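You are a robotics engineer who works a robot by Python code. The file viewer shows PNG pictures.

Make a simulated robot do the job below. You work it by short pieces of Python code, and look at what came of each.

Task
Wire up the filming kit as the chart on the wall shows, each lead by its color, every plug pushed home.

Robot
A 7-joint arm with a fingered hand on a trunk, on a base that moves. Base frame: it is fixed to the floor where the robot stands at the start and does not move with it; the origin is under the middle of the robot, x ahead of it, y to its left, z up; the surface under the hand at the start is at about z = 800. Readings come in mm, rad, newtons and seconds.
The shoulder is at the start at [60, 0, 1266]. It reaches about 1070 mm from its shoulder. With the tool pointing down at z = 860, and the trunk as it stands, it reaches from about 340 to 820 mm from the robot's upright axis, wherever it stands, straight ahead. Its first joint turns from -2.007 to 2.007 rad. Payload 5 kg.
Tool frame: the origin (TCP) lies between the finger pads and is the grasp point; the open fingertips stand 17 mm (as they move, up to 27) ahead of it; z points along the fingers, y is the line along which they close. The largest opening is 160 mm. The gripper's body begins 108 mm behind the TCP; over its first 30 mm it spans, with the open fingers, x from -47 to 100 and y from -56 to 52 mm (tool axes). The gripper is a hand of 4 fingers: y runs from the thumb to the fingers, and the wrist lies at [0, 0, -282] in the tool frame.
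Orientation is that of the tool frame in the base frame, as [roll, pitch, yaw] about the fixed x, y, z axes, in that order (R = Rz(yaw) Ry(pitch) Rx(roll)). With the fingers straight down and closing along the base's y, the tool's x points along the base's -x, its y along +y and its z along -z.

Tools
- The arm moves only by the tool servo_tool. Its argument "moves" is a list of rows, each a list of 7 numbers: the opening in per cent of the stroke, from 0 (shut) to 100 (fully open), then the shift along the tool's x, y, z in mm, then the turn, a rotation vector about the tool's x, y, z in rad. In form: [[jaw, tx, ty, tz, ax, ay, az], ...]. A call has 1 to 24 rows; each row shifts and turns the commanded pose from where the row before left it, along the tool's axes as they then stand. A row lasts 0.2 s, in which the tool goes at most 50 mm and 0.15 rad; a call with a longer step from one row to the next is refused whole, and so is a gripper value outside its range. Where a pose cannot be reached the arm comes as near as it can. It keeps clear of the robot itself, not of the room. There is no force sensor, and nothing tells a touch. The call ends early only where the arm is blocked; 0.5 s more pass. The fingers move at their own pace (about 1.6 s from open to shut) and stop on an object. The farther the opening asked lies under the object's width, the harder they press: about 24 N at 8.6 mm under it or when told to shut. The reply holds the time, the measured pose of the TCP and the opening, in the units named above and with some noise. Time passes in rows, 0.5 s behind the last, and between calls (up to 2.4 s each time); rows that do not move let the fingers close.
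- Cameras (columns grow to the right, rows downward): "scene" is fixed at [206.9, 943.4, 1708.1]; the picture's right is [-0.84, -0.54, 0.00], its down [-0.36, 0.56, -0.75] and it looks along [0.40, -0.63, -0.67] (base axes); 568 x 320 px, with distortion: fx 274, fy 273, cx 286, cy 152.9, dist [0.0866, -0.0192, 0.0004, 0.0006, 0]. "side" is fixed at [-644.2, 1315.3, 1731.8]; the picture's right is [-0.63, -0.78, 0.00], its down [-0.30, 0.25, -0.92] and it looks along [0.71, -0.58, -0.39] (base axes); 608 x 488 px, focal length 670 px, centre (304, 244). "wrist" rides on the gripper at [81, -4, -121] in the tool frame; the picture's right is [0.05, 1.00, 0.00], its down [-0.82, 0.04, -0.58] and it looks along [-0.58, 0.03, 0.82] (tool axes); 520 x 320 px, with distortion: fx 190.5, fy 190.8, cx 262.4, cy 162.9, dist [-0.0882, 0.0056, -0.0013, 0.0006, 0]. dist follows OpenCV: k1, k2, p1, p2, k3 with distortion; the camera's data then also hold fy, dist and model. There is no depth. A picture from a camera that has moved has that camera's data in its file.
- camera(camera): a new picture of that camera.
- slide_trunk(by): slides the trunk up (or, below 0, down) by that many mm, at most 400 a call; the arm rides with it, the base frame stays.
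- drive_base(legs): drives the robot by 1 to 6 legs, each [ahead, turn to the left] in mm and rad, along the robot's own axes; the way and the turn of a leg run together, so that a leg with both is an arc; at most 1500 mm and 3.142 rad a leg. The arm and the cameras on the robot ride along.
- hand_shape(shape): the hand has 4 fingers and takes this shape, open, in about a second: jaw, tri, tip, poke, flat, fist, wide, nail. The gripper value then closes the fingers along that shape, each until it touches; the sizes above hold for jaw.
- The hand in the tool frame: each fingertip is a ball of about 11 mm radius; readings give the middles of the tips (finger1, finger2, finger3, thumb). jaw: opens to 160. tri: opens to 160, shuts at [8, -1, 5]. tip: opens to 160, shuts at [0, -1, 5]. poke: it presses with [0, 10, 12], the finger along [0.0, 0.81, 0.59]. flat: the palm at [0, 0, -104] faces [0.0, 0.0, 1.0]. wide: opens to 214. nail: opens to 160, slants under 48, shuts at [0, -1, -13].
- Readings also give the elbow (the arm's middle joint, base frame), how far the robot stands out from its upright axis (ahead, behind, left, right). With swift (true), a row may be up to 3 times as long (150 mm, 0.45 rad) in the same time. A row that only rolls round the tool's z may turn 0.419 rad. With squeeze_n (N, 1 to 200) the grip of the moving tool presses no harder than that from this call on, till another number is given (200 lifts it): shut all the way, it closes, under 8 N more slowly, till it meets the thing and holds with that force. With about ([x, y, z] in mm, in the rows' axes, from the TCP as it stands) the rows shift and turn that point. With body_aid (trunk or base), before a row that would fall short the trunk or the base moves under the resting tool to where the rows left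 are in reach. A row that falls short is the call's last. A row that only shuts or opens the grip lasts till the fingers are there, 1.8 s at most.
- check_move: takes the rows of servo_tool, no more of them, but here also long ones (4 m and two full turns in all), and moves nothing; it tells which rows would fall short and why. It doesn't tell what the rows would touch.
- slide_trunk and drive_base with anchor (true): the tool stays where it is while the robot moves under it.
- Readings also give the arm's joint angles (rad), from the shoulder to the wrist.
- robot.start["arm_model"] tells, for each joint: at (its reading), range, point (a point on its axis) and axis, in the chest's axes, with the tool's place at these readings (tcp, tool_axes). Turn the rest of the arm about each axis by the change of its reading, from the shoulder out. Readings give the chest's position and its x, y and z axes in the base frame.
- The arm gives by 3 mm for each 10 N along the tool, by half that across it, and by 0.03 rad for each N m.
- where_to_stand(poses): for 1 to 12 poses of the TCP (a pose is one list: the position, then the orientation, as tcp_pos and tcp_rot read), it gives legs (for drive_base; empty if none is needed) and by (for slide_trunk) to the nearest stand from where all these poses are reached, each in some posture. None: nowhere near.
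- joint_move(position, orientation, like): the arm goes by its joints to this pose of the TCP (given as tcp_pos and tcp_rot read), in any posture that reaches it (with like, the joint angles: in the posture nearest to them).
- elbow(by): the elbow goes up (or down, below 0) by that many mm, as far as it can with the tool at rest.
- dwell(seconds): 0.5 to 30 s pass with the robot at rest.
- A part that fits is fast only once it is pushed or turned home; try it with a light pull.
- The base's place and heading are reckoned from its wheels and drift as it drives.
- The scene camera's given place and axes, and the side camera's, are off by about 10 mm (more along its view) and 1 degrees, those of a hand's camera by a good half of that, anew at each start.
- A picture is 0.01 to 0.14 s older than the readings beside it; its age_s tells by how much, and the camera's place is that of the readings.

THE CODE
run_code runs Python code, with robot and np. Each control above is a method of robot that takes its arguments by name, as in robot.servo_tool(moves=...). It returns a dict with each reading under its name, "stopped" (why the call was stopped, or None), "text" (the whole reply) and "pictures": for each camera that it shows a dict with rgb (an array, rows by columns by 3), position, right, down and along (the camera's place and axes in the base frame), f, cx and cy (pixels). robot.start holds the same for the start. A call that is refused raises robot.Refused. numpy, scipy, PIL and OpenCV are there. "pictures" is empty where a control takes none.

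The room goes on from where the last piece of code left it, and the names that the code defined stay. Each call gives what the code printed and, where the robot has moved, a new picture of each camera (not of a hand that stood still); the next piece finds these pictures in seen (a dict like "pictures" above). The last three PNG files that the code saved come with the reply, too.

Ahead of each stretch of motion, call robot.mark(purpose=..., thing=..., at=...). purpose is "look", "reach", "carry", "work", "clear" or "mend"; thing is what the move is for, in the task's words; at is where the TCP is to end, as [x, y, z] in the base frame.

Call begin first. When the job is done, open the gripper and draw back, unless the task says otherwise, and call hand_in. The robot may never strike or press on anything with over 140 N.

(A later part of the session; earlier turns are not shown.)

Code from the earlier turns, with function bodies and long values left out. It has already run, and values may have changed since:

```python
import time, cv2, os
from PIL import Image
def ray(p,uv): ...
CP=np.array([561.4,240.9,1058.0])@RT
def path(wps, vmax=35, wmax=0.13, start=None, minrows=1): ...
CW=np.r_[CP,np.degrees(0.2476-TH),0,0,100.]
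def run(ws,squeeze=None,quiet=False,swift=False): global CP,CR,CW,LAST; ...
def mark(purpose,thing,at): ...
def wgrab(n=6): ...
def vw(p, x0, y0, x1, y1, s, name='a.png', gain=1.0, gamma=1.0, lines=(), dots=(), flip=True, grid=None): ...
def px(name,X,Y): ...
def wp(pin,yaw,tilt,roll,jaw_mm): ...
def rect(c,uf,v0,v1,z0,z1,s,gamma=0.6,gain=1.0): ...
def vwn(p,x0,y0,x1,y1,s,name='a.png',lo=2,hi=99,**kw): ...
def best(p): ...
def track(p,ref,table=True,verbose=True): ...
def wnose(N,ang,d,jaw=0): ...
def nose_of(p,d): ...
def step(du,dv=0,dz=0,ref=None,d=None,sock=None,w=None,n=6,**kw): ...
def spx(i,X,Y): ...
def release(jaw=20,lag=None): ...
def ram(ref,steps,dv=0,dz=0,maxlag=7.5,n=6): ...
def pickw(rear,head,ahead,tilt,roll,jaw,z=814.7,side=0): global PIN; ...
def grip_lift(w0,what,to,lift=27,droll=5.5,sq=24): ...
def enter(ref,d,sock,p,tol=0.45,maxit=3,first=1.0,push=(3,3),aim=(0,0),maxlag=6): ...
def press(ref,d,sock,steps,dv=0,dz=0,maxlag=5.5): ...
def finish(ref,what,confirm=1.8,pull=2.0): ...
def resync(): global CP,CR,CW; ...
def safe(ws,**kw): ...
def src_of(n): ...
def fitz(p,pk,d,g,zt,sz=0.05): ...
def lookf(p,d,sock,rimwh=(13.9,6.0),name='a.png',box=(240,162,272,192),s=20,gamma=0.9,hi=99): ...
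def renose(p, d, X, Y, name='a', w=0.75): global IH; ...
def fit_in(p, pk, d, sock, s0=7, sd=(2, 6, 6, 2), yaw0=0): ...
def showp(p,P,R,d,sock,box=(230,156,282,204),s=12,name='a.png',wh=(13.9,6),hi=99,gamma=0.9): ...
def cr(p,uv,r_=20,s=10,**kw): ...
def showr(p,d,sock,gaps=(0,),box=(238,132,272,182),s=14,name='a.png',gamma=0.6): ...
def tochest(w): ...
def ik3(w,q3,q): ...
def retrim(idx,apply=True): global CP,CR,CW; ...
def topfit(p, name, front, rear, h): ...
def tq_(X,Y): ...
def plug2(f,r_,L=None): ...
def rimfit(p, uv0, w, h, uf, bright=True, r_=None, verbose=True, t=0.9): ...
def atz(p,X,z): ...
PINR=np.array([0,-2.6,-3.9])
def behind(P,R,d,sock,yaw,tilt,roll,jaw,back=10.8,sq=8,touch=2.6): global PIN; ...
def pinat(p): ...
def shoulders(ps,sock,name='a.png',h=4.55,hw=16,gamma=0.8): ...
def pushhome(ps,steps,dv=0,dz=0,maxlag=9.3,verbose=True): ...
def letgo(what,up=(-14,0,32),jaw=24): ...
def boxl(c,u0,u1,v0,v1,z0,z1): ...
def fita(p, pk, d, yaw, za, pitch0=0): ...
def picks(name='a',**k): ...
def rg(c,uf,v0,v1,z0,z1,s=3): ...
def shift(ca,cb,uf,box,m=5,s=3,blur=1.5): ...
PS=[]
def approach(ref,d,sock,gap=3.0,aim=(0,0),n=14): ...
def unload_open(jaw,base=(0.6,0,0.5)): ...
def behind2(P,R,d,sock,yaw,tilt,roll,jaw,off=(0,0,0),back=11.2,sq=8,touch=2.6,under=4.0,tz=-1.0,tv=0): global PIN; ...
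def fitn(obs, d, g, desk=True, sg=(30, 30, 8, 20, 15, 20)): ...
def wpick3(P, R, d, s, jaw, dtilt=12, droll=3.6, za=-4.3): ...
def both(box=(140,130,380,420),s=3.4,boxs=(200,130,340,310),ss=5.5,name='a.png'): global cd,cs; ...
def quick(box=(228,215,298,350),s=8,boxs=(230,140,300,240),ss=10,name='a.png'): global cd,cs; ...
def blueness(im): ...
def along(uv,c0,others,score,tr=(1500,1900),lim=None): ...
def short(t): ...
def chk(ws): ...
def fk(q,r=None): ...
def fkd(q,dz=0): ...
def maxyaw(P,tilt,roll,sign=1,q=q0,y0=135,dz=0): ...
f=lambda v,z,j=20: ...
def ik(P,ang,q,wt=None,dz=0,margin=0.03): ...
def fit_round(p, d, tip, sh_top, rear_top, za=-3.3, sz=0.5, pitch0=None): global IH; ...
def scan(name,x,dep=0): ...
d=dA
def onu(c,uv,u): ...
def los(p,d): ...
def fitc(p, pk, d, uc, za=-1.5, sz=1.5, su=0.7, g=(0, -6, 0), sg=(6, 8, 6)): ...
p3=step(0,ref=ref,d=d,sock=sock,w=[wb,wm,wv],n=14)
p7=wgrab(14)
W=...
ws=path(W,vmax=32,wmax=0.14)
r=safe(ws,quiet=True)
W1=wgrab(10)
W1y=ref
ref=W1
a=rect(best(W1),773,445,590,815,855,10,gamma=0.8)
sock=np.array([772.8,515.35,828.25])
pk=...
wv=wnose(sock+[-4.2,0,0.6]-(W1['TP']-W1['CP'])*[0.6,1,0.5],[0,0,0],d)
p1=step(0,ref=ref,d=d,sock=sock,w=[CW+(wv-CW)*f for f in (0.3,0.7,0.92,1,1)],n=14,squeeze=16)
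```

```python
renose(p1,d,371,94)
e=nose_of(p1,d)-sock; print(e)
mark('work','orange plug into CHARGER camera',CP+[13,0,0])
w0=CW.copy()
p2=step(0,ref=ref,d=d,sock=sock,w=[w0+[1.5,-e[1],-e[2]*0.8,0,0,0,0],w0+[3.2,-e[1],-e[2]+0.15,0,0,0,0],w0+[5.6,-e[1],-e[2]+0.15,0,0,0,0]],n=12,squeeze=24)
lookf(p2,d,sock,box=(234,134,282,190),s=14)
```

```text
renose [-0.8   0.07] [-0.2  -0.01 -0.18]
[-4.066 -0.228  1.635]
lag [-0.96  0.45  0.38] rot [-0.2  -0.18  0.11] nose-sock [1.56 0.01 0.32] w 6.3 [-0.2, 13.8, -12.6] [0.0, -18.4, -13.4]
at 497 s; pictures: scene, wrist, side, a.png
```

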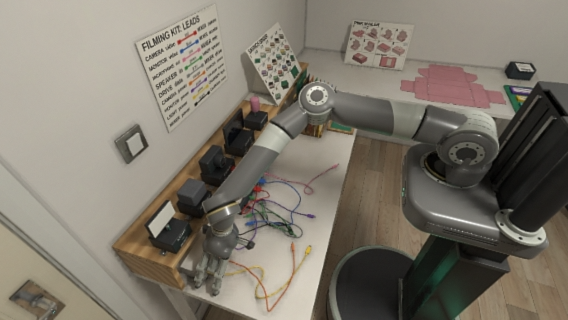

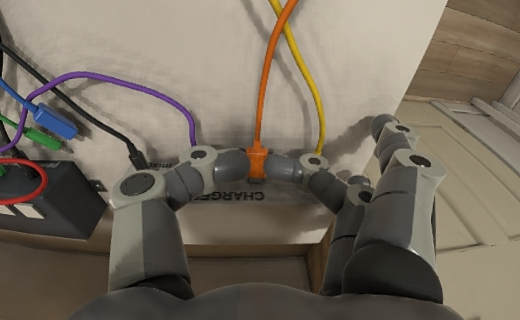

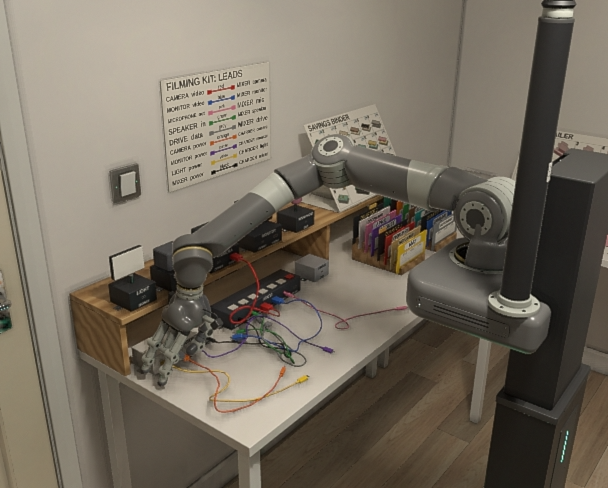

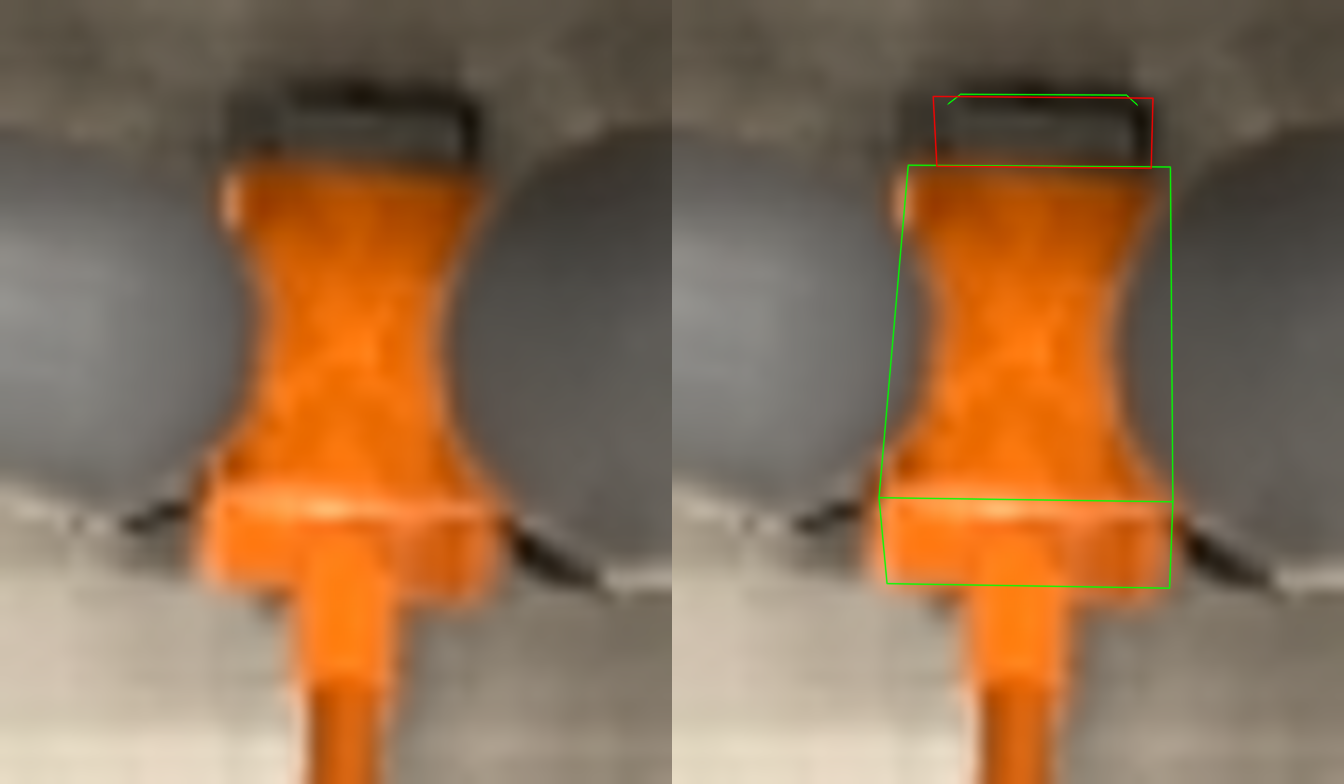

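```python
o=[p2]+press(ref,d,sock,[3,3,2.5],maxlag=4.6)
Image.fromarray(np.hstack([vwn(q_,238,136,278,190,10,None,gamma=0.8) for q_ in o])).save('a.png')
```

```text
lag [-2.39  0.17 -0.58] rot [-0.29 -0.07  0.41] nose-sock [ 3.15 -0.12 -0.67] w 6.4 [-0.2, 13.8, -12.6] [0.3, -17.5, -12.9]
lag [-3.63  0.49  0.56] rot [-0.29  0.02  0.09] nose-sock [4.9  0.05 0.41] w 6.1 [-0.2, 13.8, -12.6] [0.3, -17.5, -12.9]
lag [-2.26  0.13  0.71] rot [-0.3   0.02  0.12] nose-sock [ 8.77 -0.3   0.57] w 5.9 [-0.6, 14.3, -10.8] [0.3, -17.5, -12.9]
at 499 s; pictures: scene, wrist, side, a.png
```

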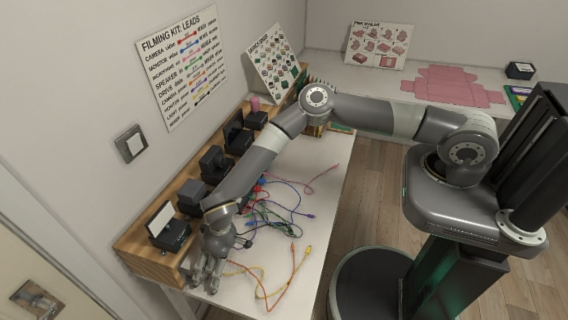

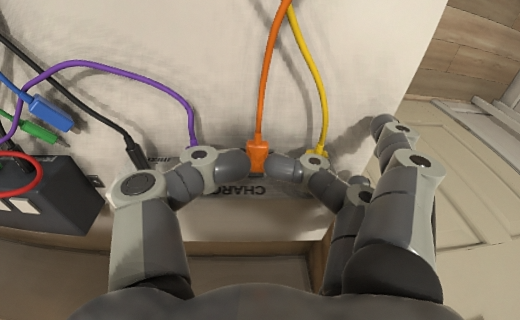

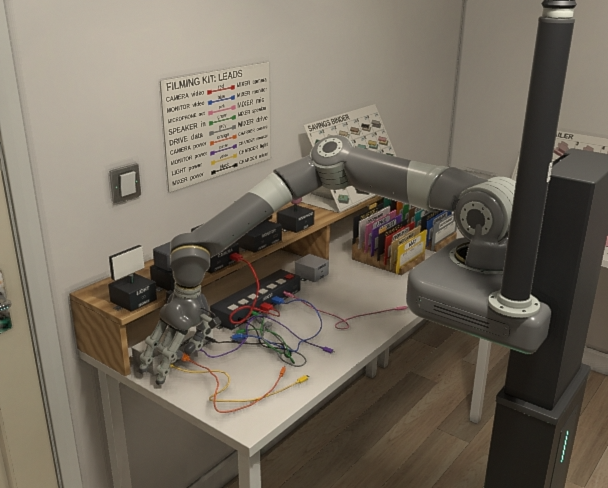

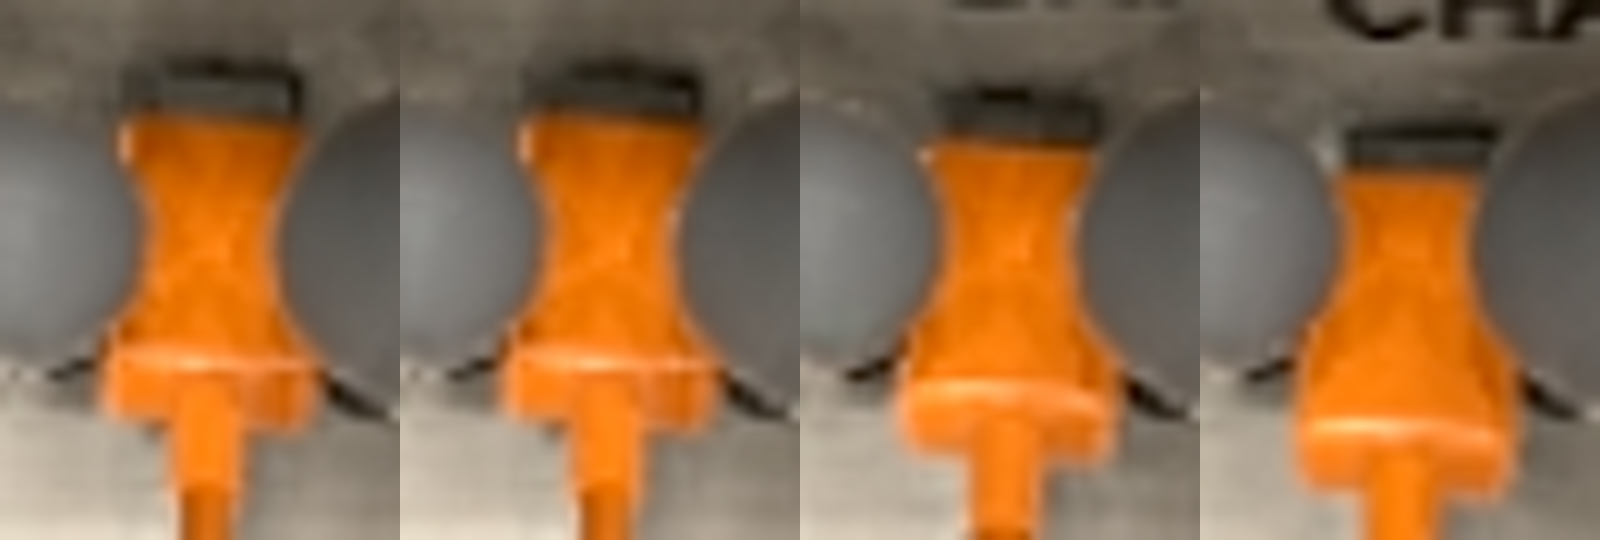

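```python
p5=unload_open(22,base=(-1.0,0.4,0.4))
vwn(p5,234,126,284,186,15,'a.png',gamma=0.8); print(p5['TP'],CW)
```

```text
track [ 0.36 -0.22  0.61] [-0.24 -0.18  0.18] sd [0.3  0.09 0.26] n 9 12 res 0.12
[755.24  517.437 826.408] [754.881 517.654 825.794  -0.488   7.013   3.199  13.75 ]
at 501 s; pictures: scene, wrist, side, a.png
```

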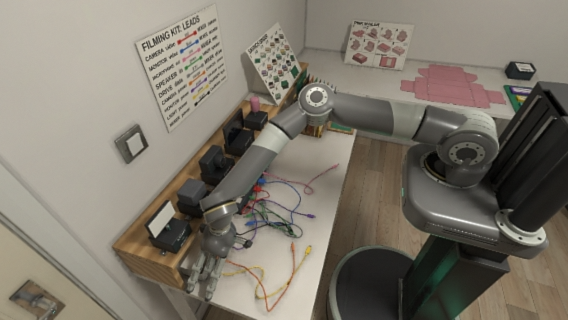

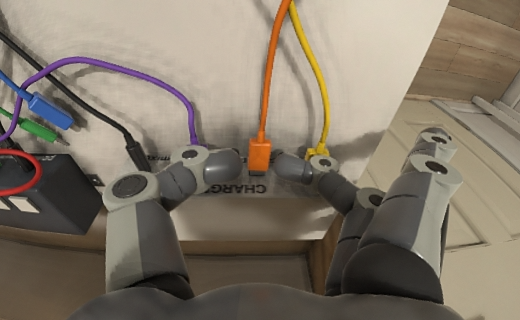

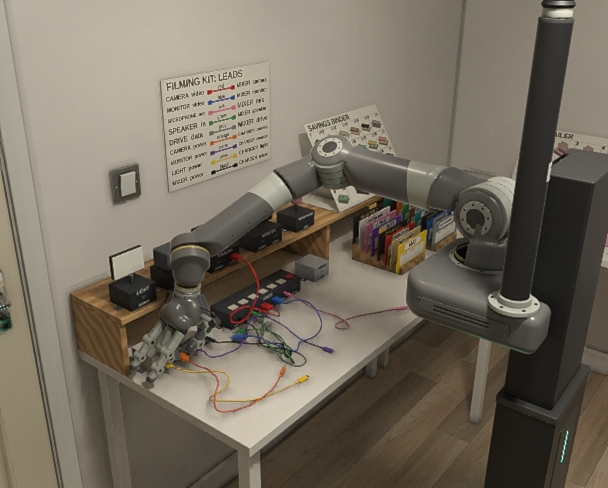

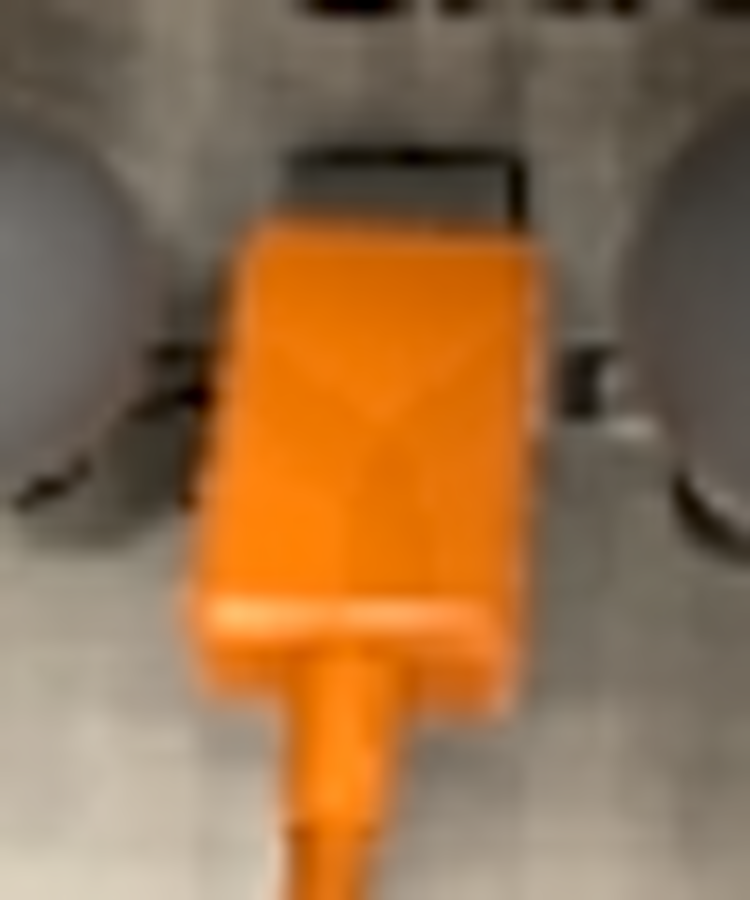

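```python
pk=picks('a',flt=(246,218),frt=(548,238),rlt=(192,618),rrt=(522,632),rlb=(200,698),rrb=(512,718))
sk=onu(best(p5),px('a',405,187),772.8); print(sk)
P,R=fit_in(p5,pk,d,sock,s0=6.5)
showp(p5,P,R,d,sock,box=(234,126,284,186),s=12)
```

```text
[772.8   515.501 828.33 ]
gap 6.6 yaw -2.5 pitch 3.6 roll 0.8 [0.11 0.06 0.39] cost 2.7 rear [740.1 516.9 826.2]
at 501 s; pictures: a.png
```

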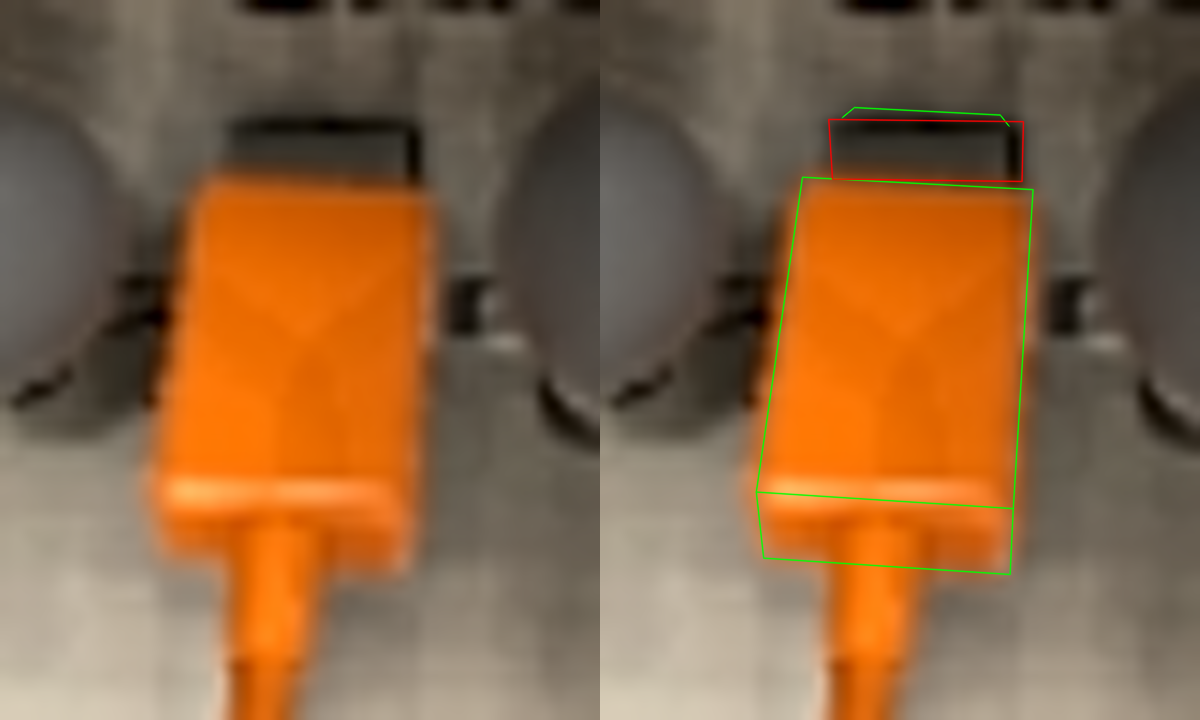

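```python
p6=behind2(P,R,d,sock,0,10,3,22,off=(0.0,0.0,0.5),tz=-0.6,under=3.5)
ps=pushhome([p6],[6,4.5],maxlag=8)
Image.fromarray(np.hstack([vwn(q_,232,130,288,204,8,None,gamma=0.8) for q_ in ps])).save('a.png')
shoulders([p5]+ps,sock,'b.png',h=3.85)
```

```text
track [-1.82  0.45  0.82] [ 0.13  0.06 -0.15] sd [0.28 0.08 0.19] n 18 29 res 0.16
pin [729.66 515.79 827.96] lag [-1.8  0.4  0.8] [[ 30.3 109.2  -2.6]
 [  0.1   7.  -10.7]
 [-29.7 104.4   0.1]
 [  0.3 -13.  -13.2]]
pin [732.81 515.79 827.5 ] lag [-4.7  0.4  0.4] raw [-5.3 -0.5  0.1] rot [ 0.11  0.25 -0.25]
pin [737.44 515.02 826.89] lag [-4.6 -0.3 -0.3] raw [-4.8 -0.8 -2.2] rot [ 0.11  0.26 -0.17]
at 506 s; pictures: scene, wrist, side, a.png, b.png
```

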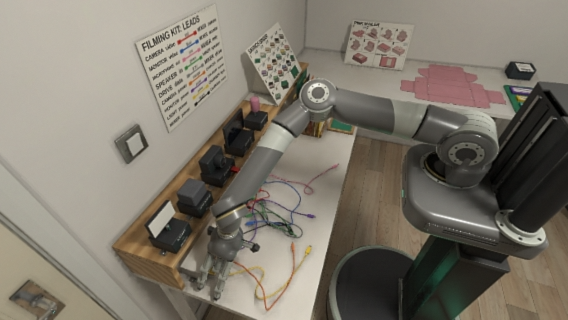

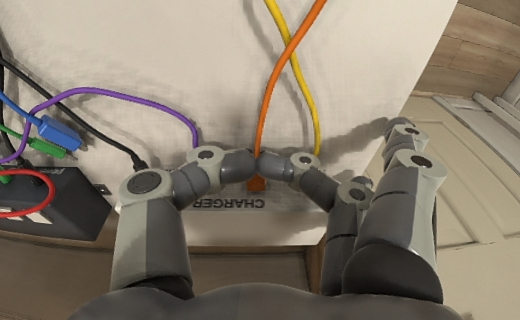

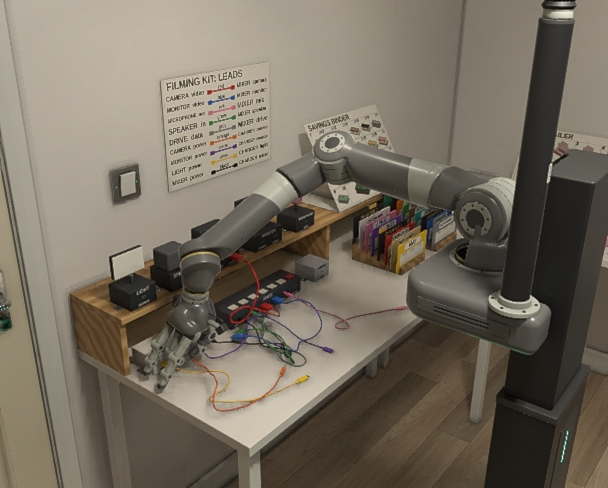

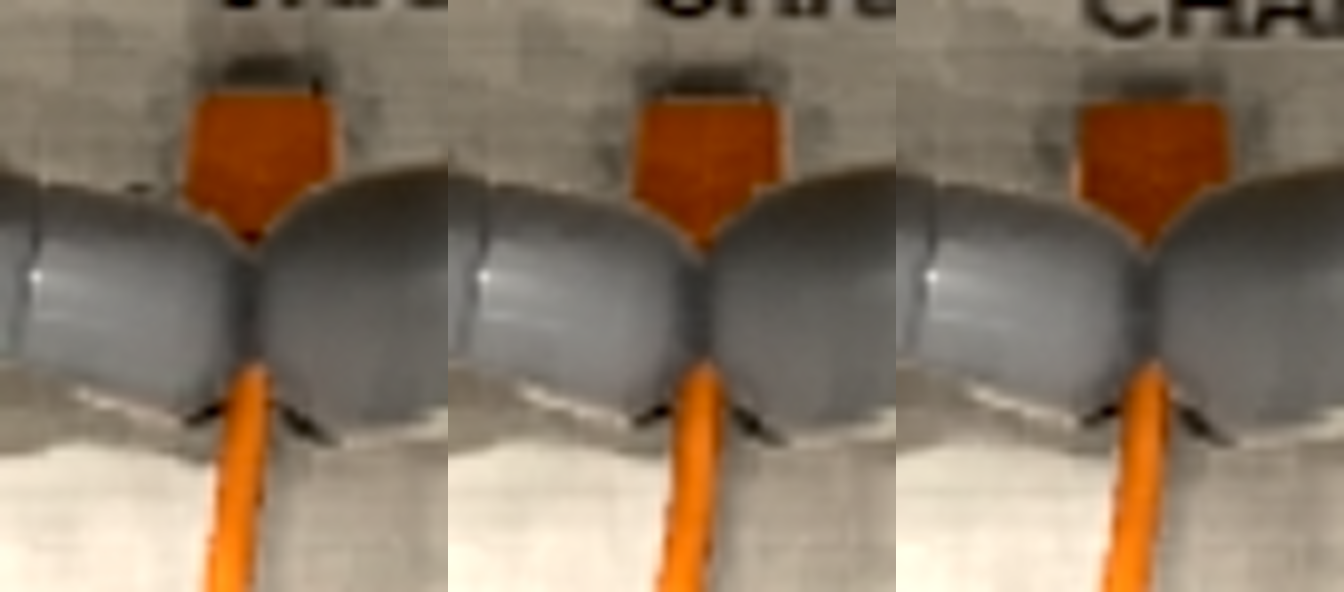

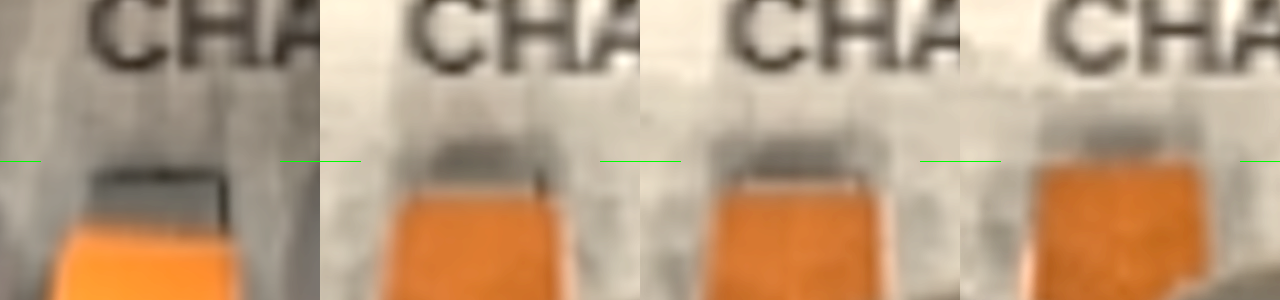

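```python
ps=pushhome(ps,[2.5,1.5],maxlag=8.5)
shoulders(ps[-3:],sock,'b.png',h=3.85)
```

```text
pin [738.57 516.11 825.92] lag [-5.9  0.8 -1.2] raw [-7.5  0.8 -3.3] rot [ 0.05  0.31 -0.15]
pin [738.84 515.99 826.12] lag [-7.2  0.6 -1. ] raw [-8.8  0.7 -3. ] rot [ 0.01  0.36 -0.17]
at 507 s; pictures: scene, wrist, side, b.png
```

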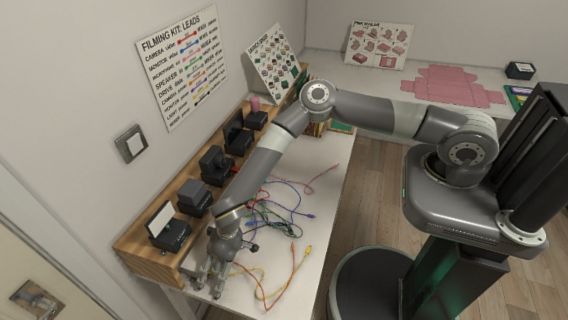

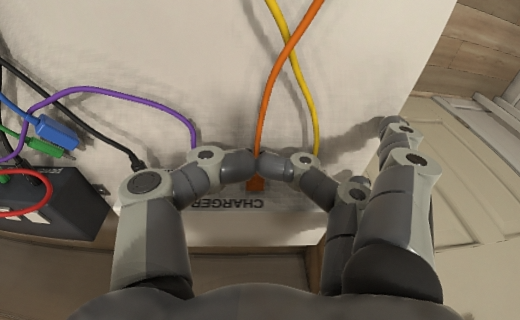

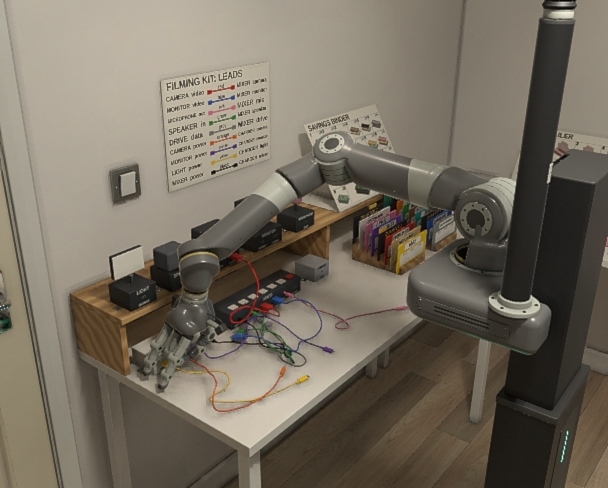

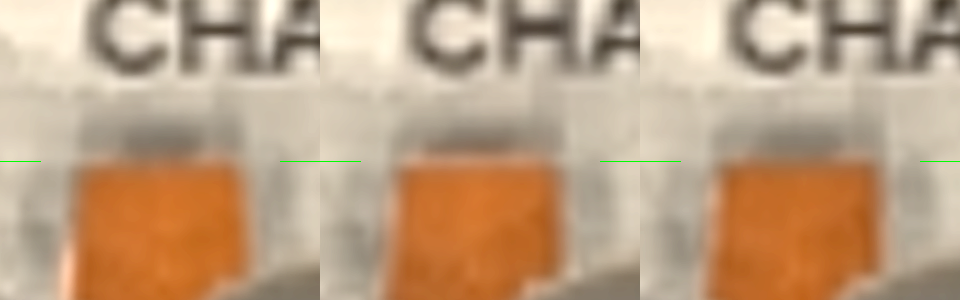

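```python
wup=letgo('orange plug',up=(-16,-12,36),jaw=24)
run(path([wup],vmax=14),quiet=True)
p7=wgrab(16); track(p7,ref); PS.append(p7)
c=best(p7)
out=[rect(c,772.8,440,590,812,850,10,gamma=0.8),rect(c,772.8-26.2,440,590,812,850,10,gamma=0.8)]
for a in out:
    for z in (824.4,832.1):
        y_=int((850-z)*10)
        for x0 in range(0,a.shape[1],50): cv2.line(a,(x0,y_),(x0+8,y_),(0,255,0),1)
Image.fromarray(np.vstack(out)).save('a.png')
vw(p7,120,60,400,230,5,'b.png',gamma=0.8)
```

```text
track [-0.3  -0.99  1.54] [-0.   -0.06 -0.05] sd [0.51 0.57 0.58] n 3 13 res 0.31
at 509 s; pictures: scene, wrist, side, a.png, b.png
```

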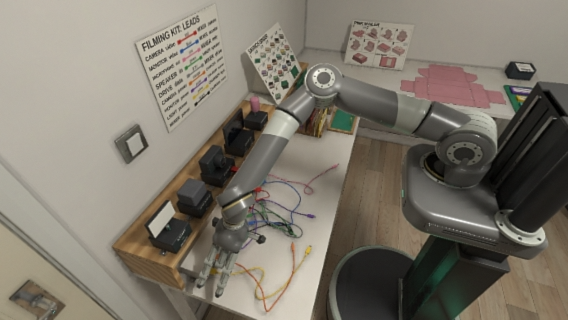

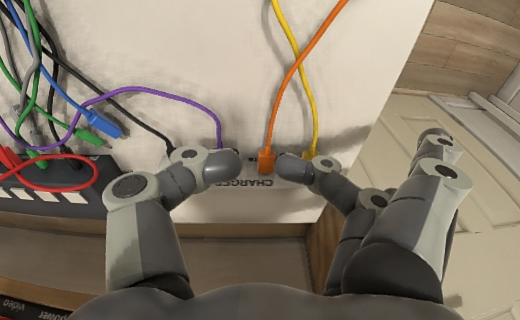

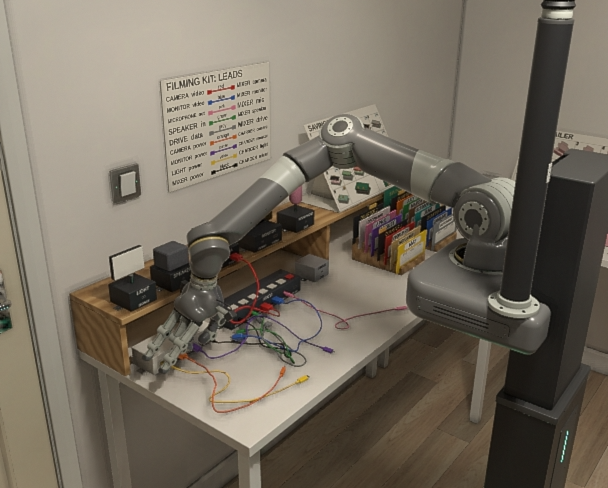

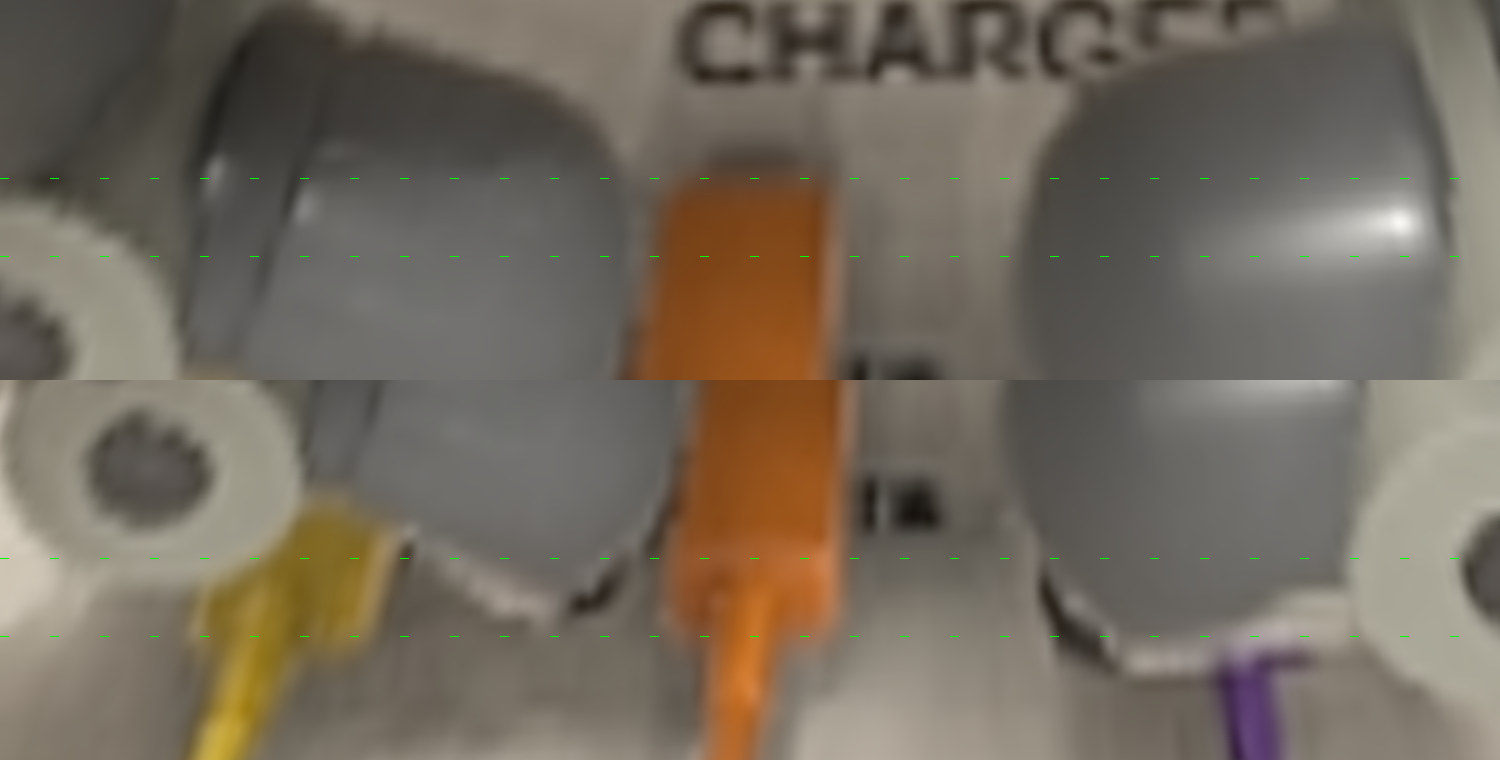

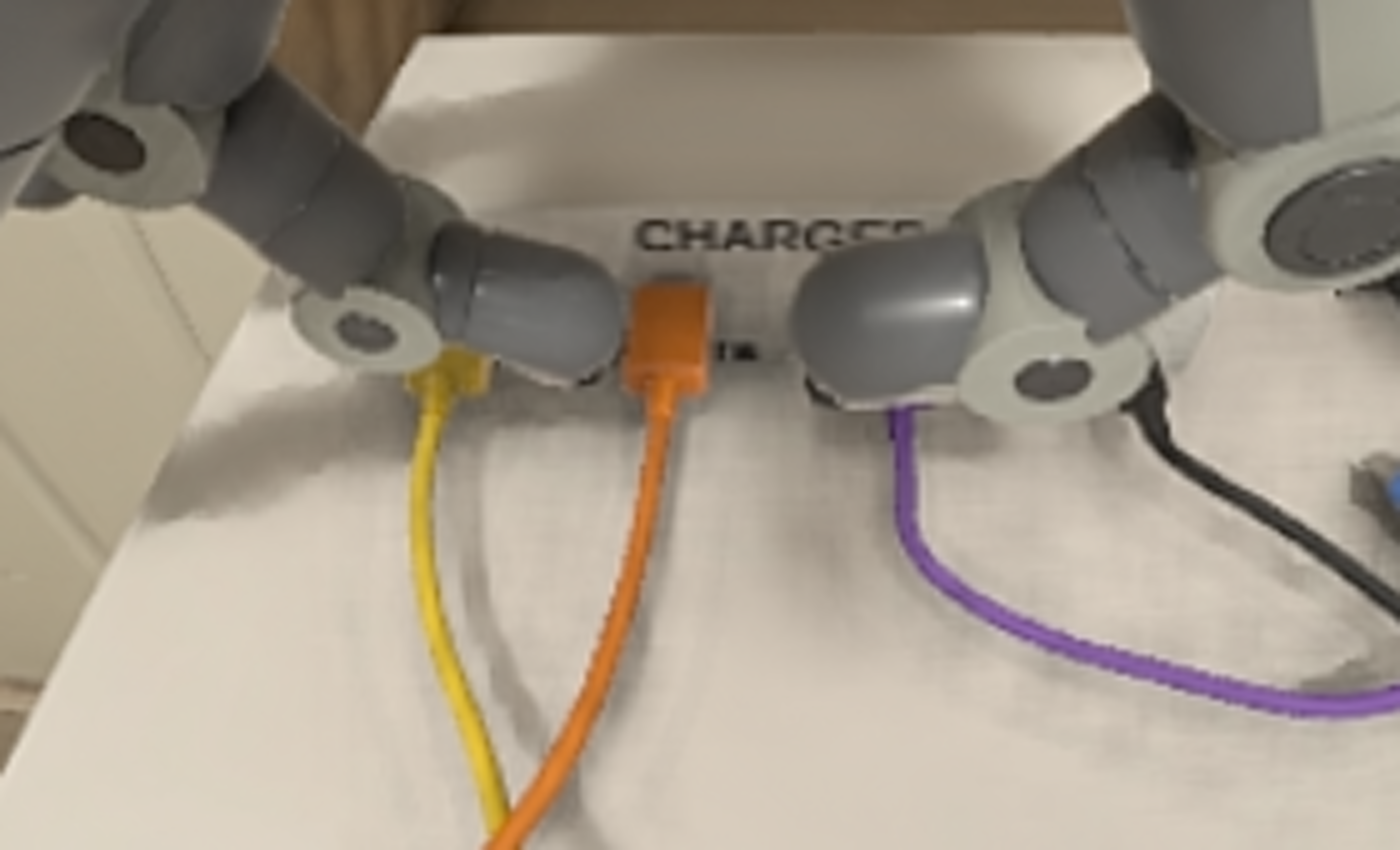

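```python
q_=ps[-1]; c=best(q_)
def tool_on_x(q_,uv,x):
    c=best(q_); o=q_['TR'].T@(c['position']-q_['TP']); v=q_['TR'].T@ray(c,np.array(uv,float)); return o+v*(x-o[0])/v[0]
vw(q_,110,130,370,220,5,'a.png',gamma=0.8)
for nm,uv in [('thumb dist',(205,155)),('thumb mid',(144,182)),('finger dist',(303,160)),('finger mid',(357,194))]:
    print(nm,tool_on_x(q_,uv,12).round(1))
```

```text
thumb dist [ 12.  -37.9 -20.2]
thumb mid [ 12.  -65.6 -50.9]
finger dist [ 12.   30.1 -19.8]
finger mid [ 12.   56.6 -51.7]
at 509 s; pictures: a.png
```

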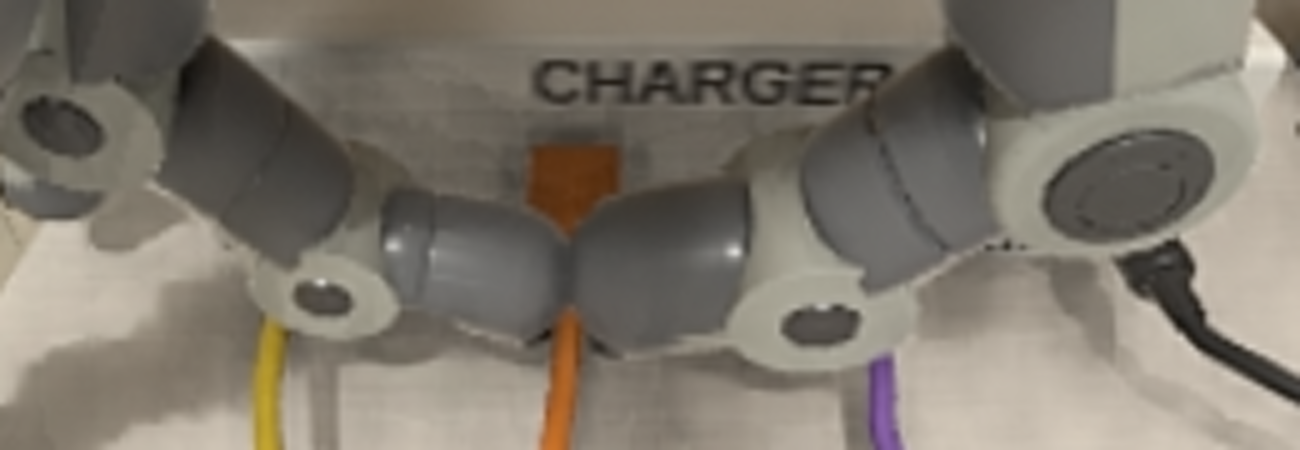

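```python
PIN=PINR.copy(); sockP=np.array([773.0,466.7,828.25])
n0=np.array([734.0,466.7,824.0])
wh=wp(n0+[-3,0,20],5,19,5.5,12)
mark('reach','purple plug in CHARGER monitor',wh)
wm=(CW+wh)/2; wm[2]=CW[2]-2
r=run(path([wm,wh],vmax=18),quiet=True)
p8=wgrab(16); track(p8,ref); PS.append(p8); print(p8['tcp']-p8['CP'],p8['tips'])
c=best(p8)
out=[rect(c,772.9,400,550,812,850,10,gamma=0.8),rect(c,772.9-26.2,400,550,812,850,10,gamma=0.8)]
for a in out:
    for z in (824.4,832.1):
        y_=int((850-z)*10)
        for x0 in range(0,a.shape[1],50): cv2.line(a,(x0,y_),(x0+8,y_),(0,255,0),1)
Image.fromarray(np.vstack(out)).save('a.png')
vw(p8,120,60,400,230,5,'b.png',gamma=0.8)
```

```text
track [0.26 0.54 1.7 ] [ 0.    0.09 -0.05] sd [0.38 0.23 0.3 ] n 5 7 res 0.09
[1.545 0.201 0.521] [[ 29.9 120.   -9.6]
 [  0.3  14.  -13.1]
 [-30.8 123.2 -13.5]
 [  0.4 -18.5 -15.1]]
at 510 s; pictures: scene, wrist, side, a.png, b.png
```

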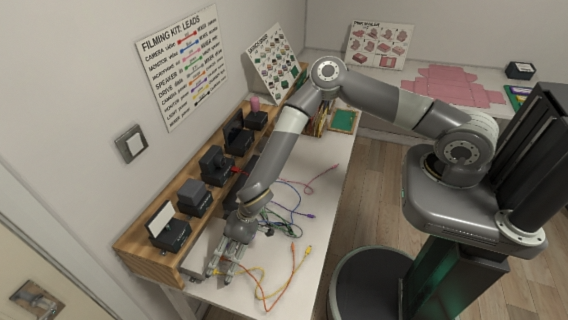

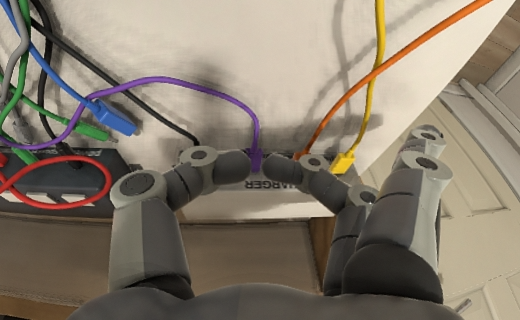

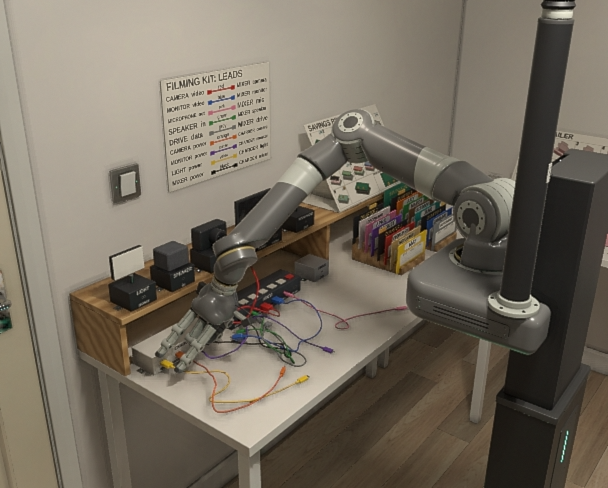

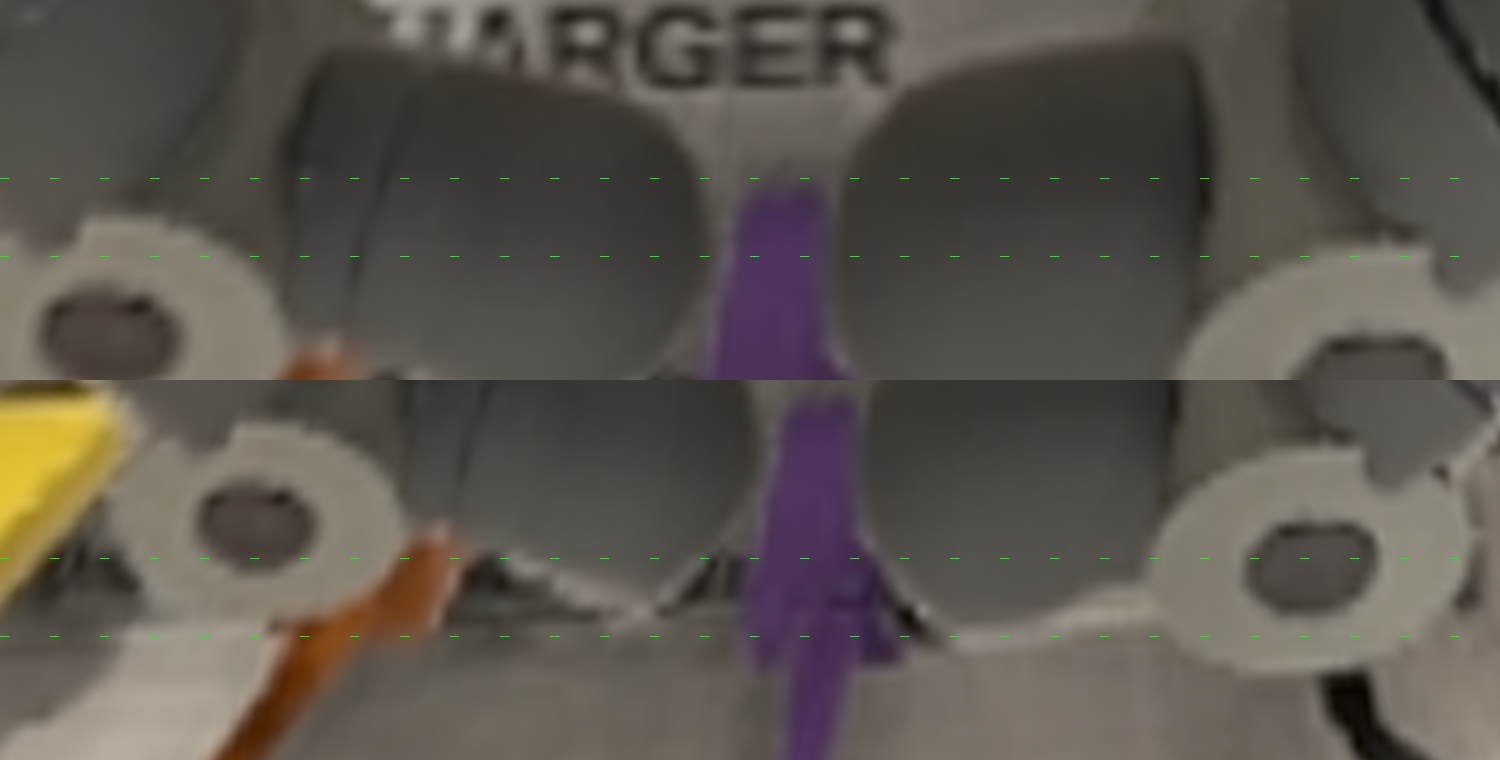

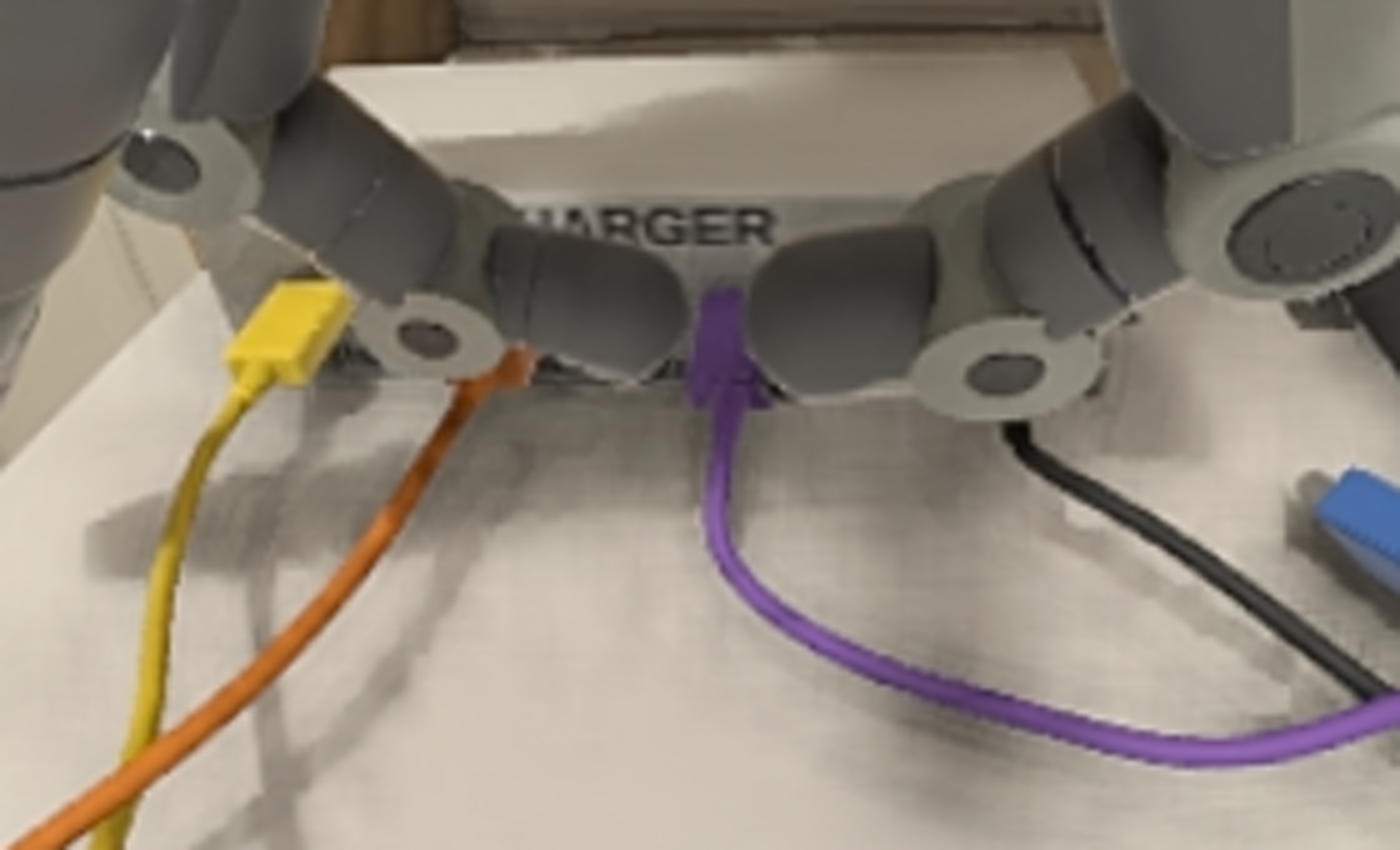

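```python
off=np.array([0.3,0.5,1.3]); PIN=PINR.copy()
n0=np.array([734.2,467.5,823.4]); tgt=np.array([736.8,467.2,827.0])
wb=wp(n0-off,5,19,5.5,12); wc=wb.copy(); wc[6]=0
mark('work','purple plug in CHARGER monitor',wb+[8,0,3,0,0,0,0])
run(path([wb],vmax=7)+[wc],squeeze=8,quiet=True)
run([wp(n0+(tgt-n0)*np.array([a,b,b])-off,5,19,5.5,0) for a,b in ((0.6,0.3),(1,1))],quiet=True)
p6=wgrab(8); track(p6,ref); PS.append(p6); print('pin',pinat(p6),p6['tips'],[(p6['TP']+p6['TR']@t).round(1) for t in p6['tips'][[2,0]]])
ps=pushhome([p6],[5,3],maxlag=7)
shoulders([p8]+ps,sockP,'b.png',h=3.85)
vw(ps[-1],120,100,420,230,4,'a.png',gamma=0.8); print([(ps[-1]['TP']+ps[-1]['TR']@t).round(1) for t in ps[-1]['tips'][[2,0]]])
```

```text
track [-2.08 -0.37  1.33] [0.09 0.13 0.01] sd [0.27 0.14 0.16] n 9 6 res 0.07
pin [734.43 466.33 827.02] [[ 29.7 108.2  -2.1]
 [  0.2   8.6 -11.3]
 [-30.4  98.8   3. ]
 [  0.4 -12.4 -14. ]] [array([756.6, 569.2, 840.2]), array([697.3, 574.9, 826.6])]
pin [738.69 466.76 827.89] lag [-2.8  0.1  2.2] raw [-2.5 -0.7 -0.3] rot [ 0.25  0.14 -0.04]
pin [739.05 466.58 827.91] lag [-5.4 -0.1  2.2] raw [-5.3 -0.9 -0.1] rot [-0.06  0.12 -0.09]
[array([760.4, 567.1, 840.2]), array([702.8, 572.6, 824.2])]
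at 515 s; pictures: scene, wrist, side, b.png, a.png
```

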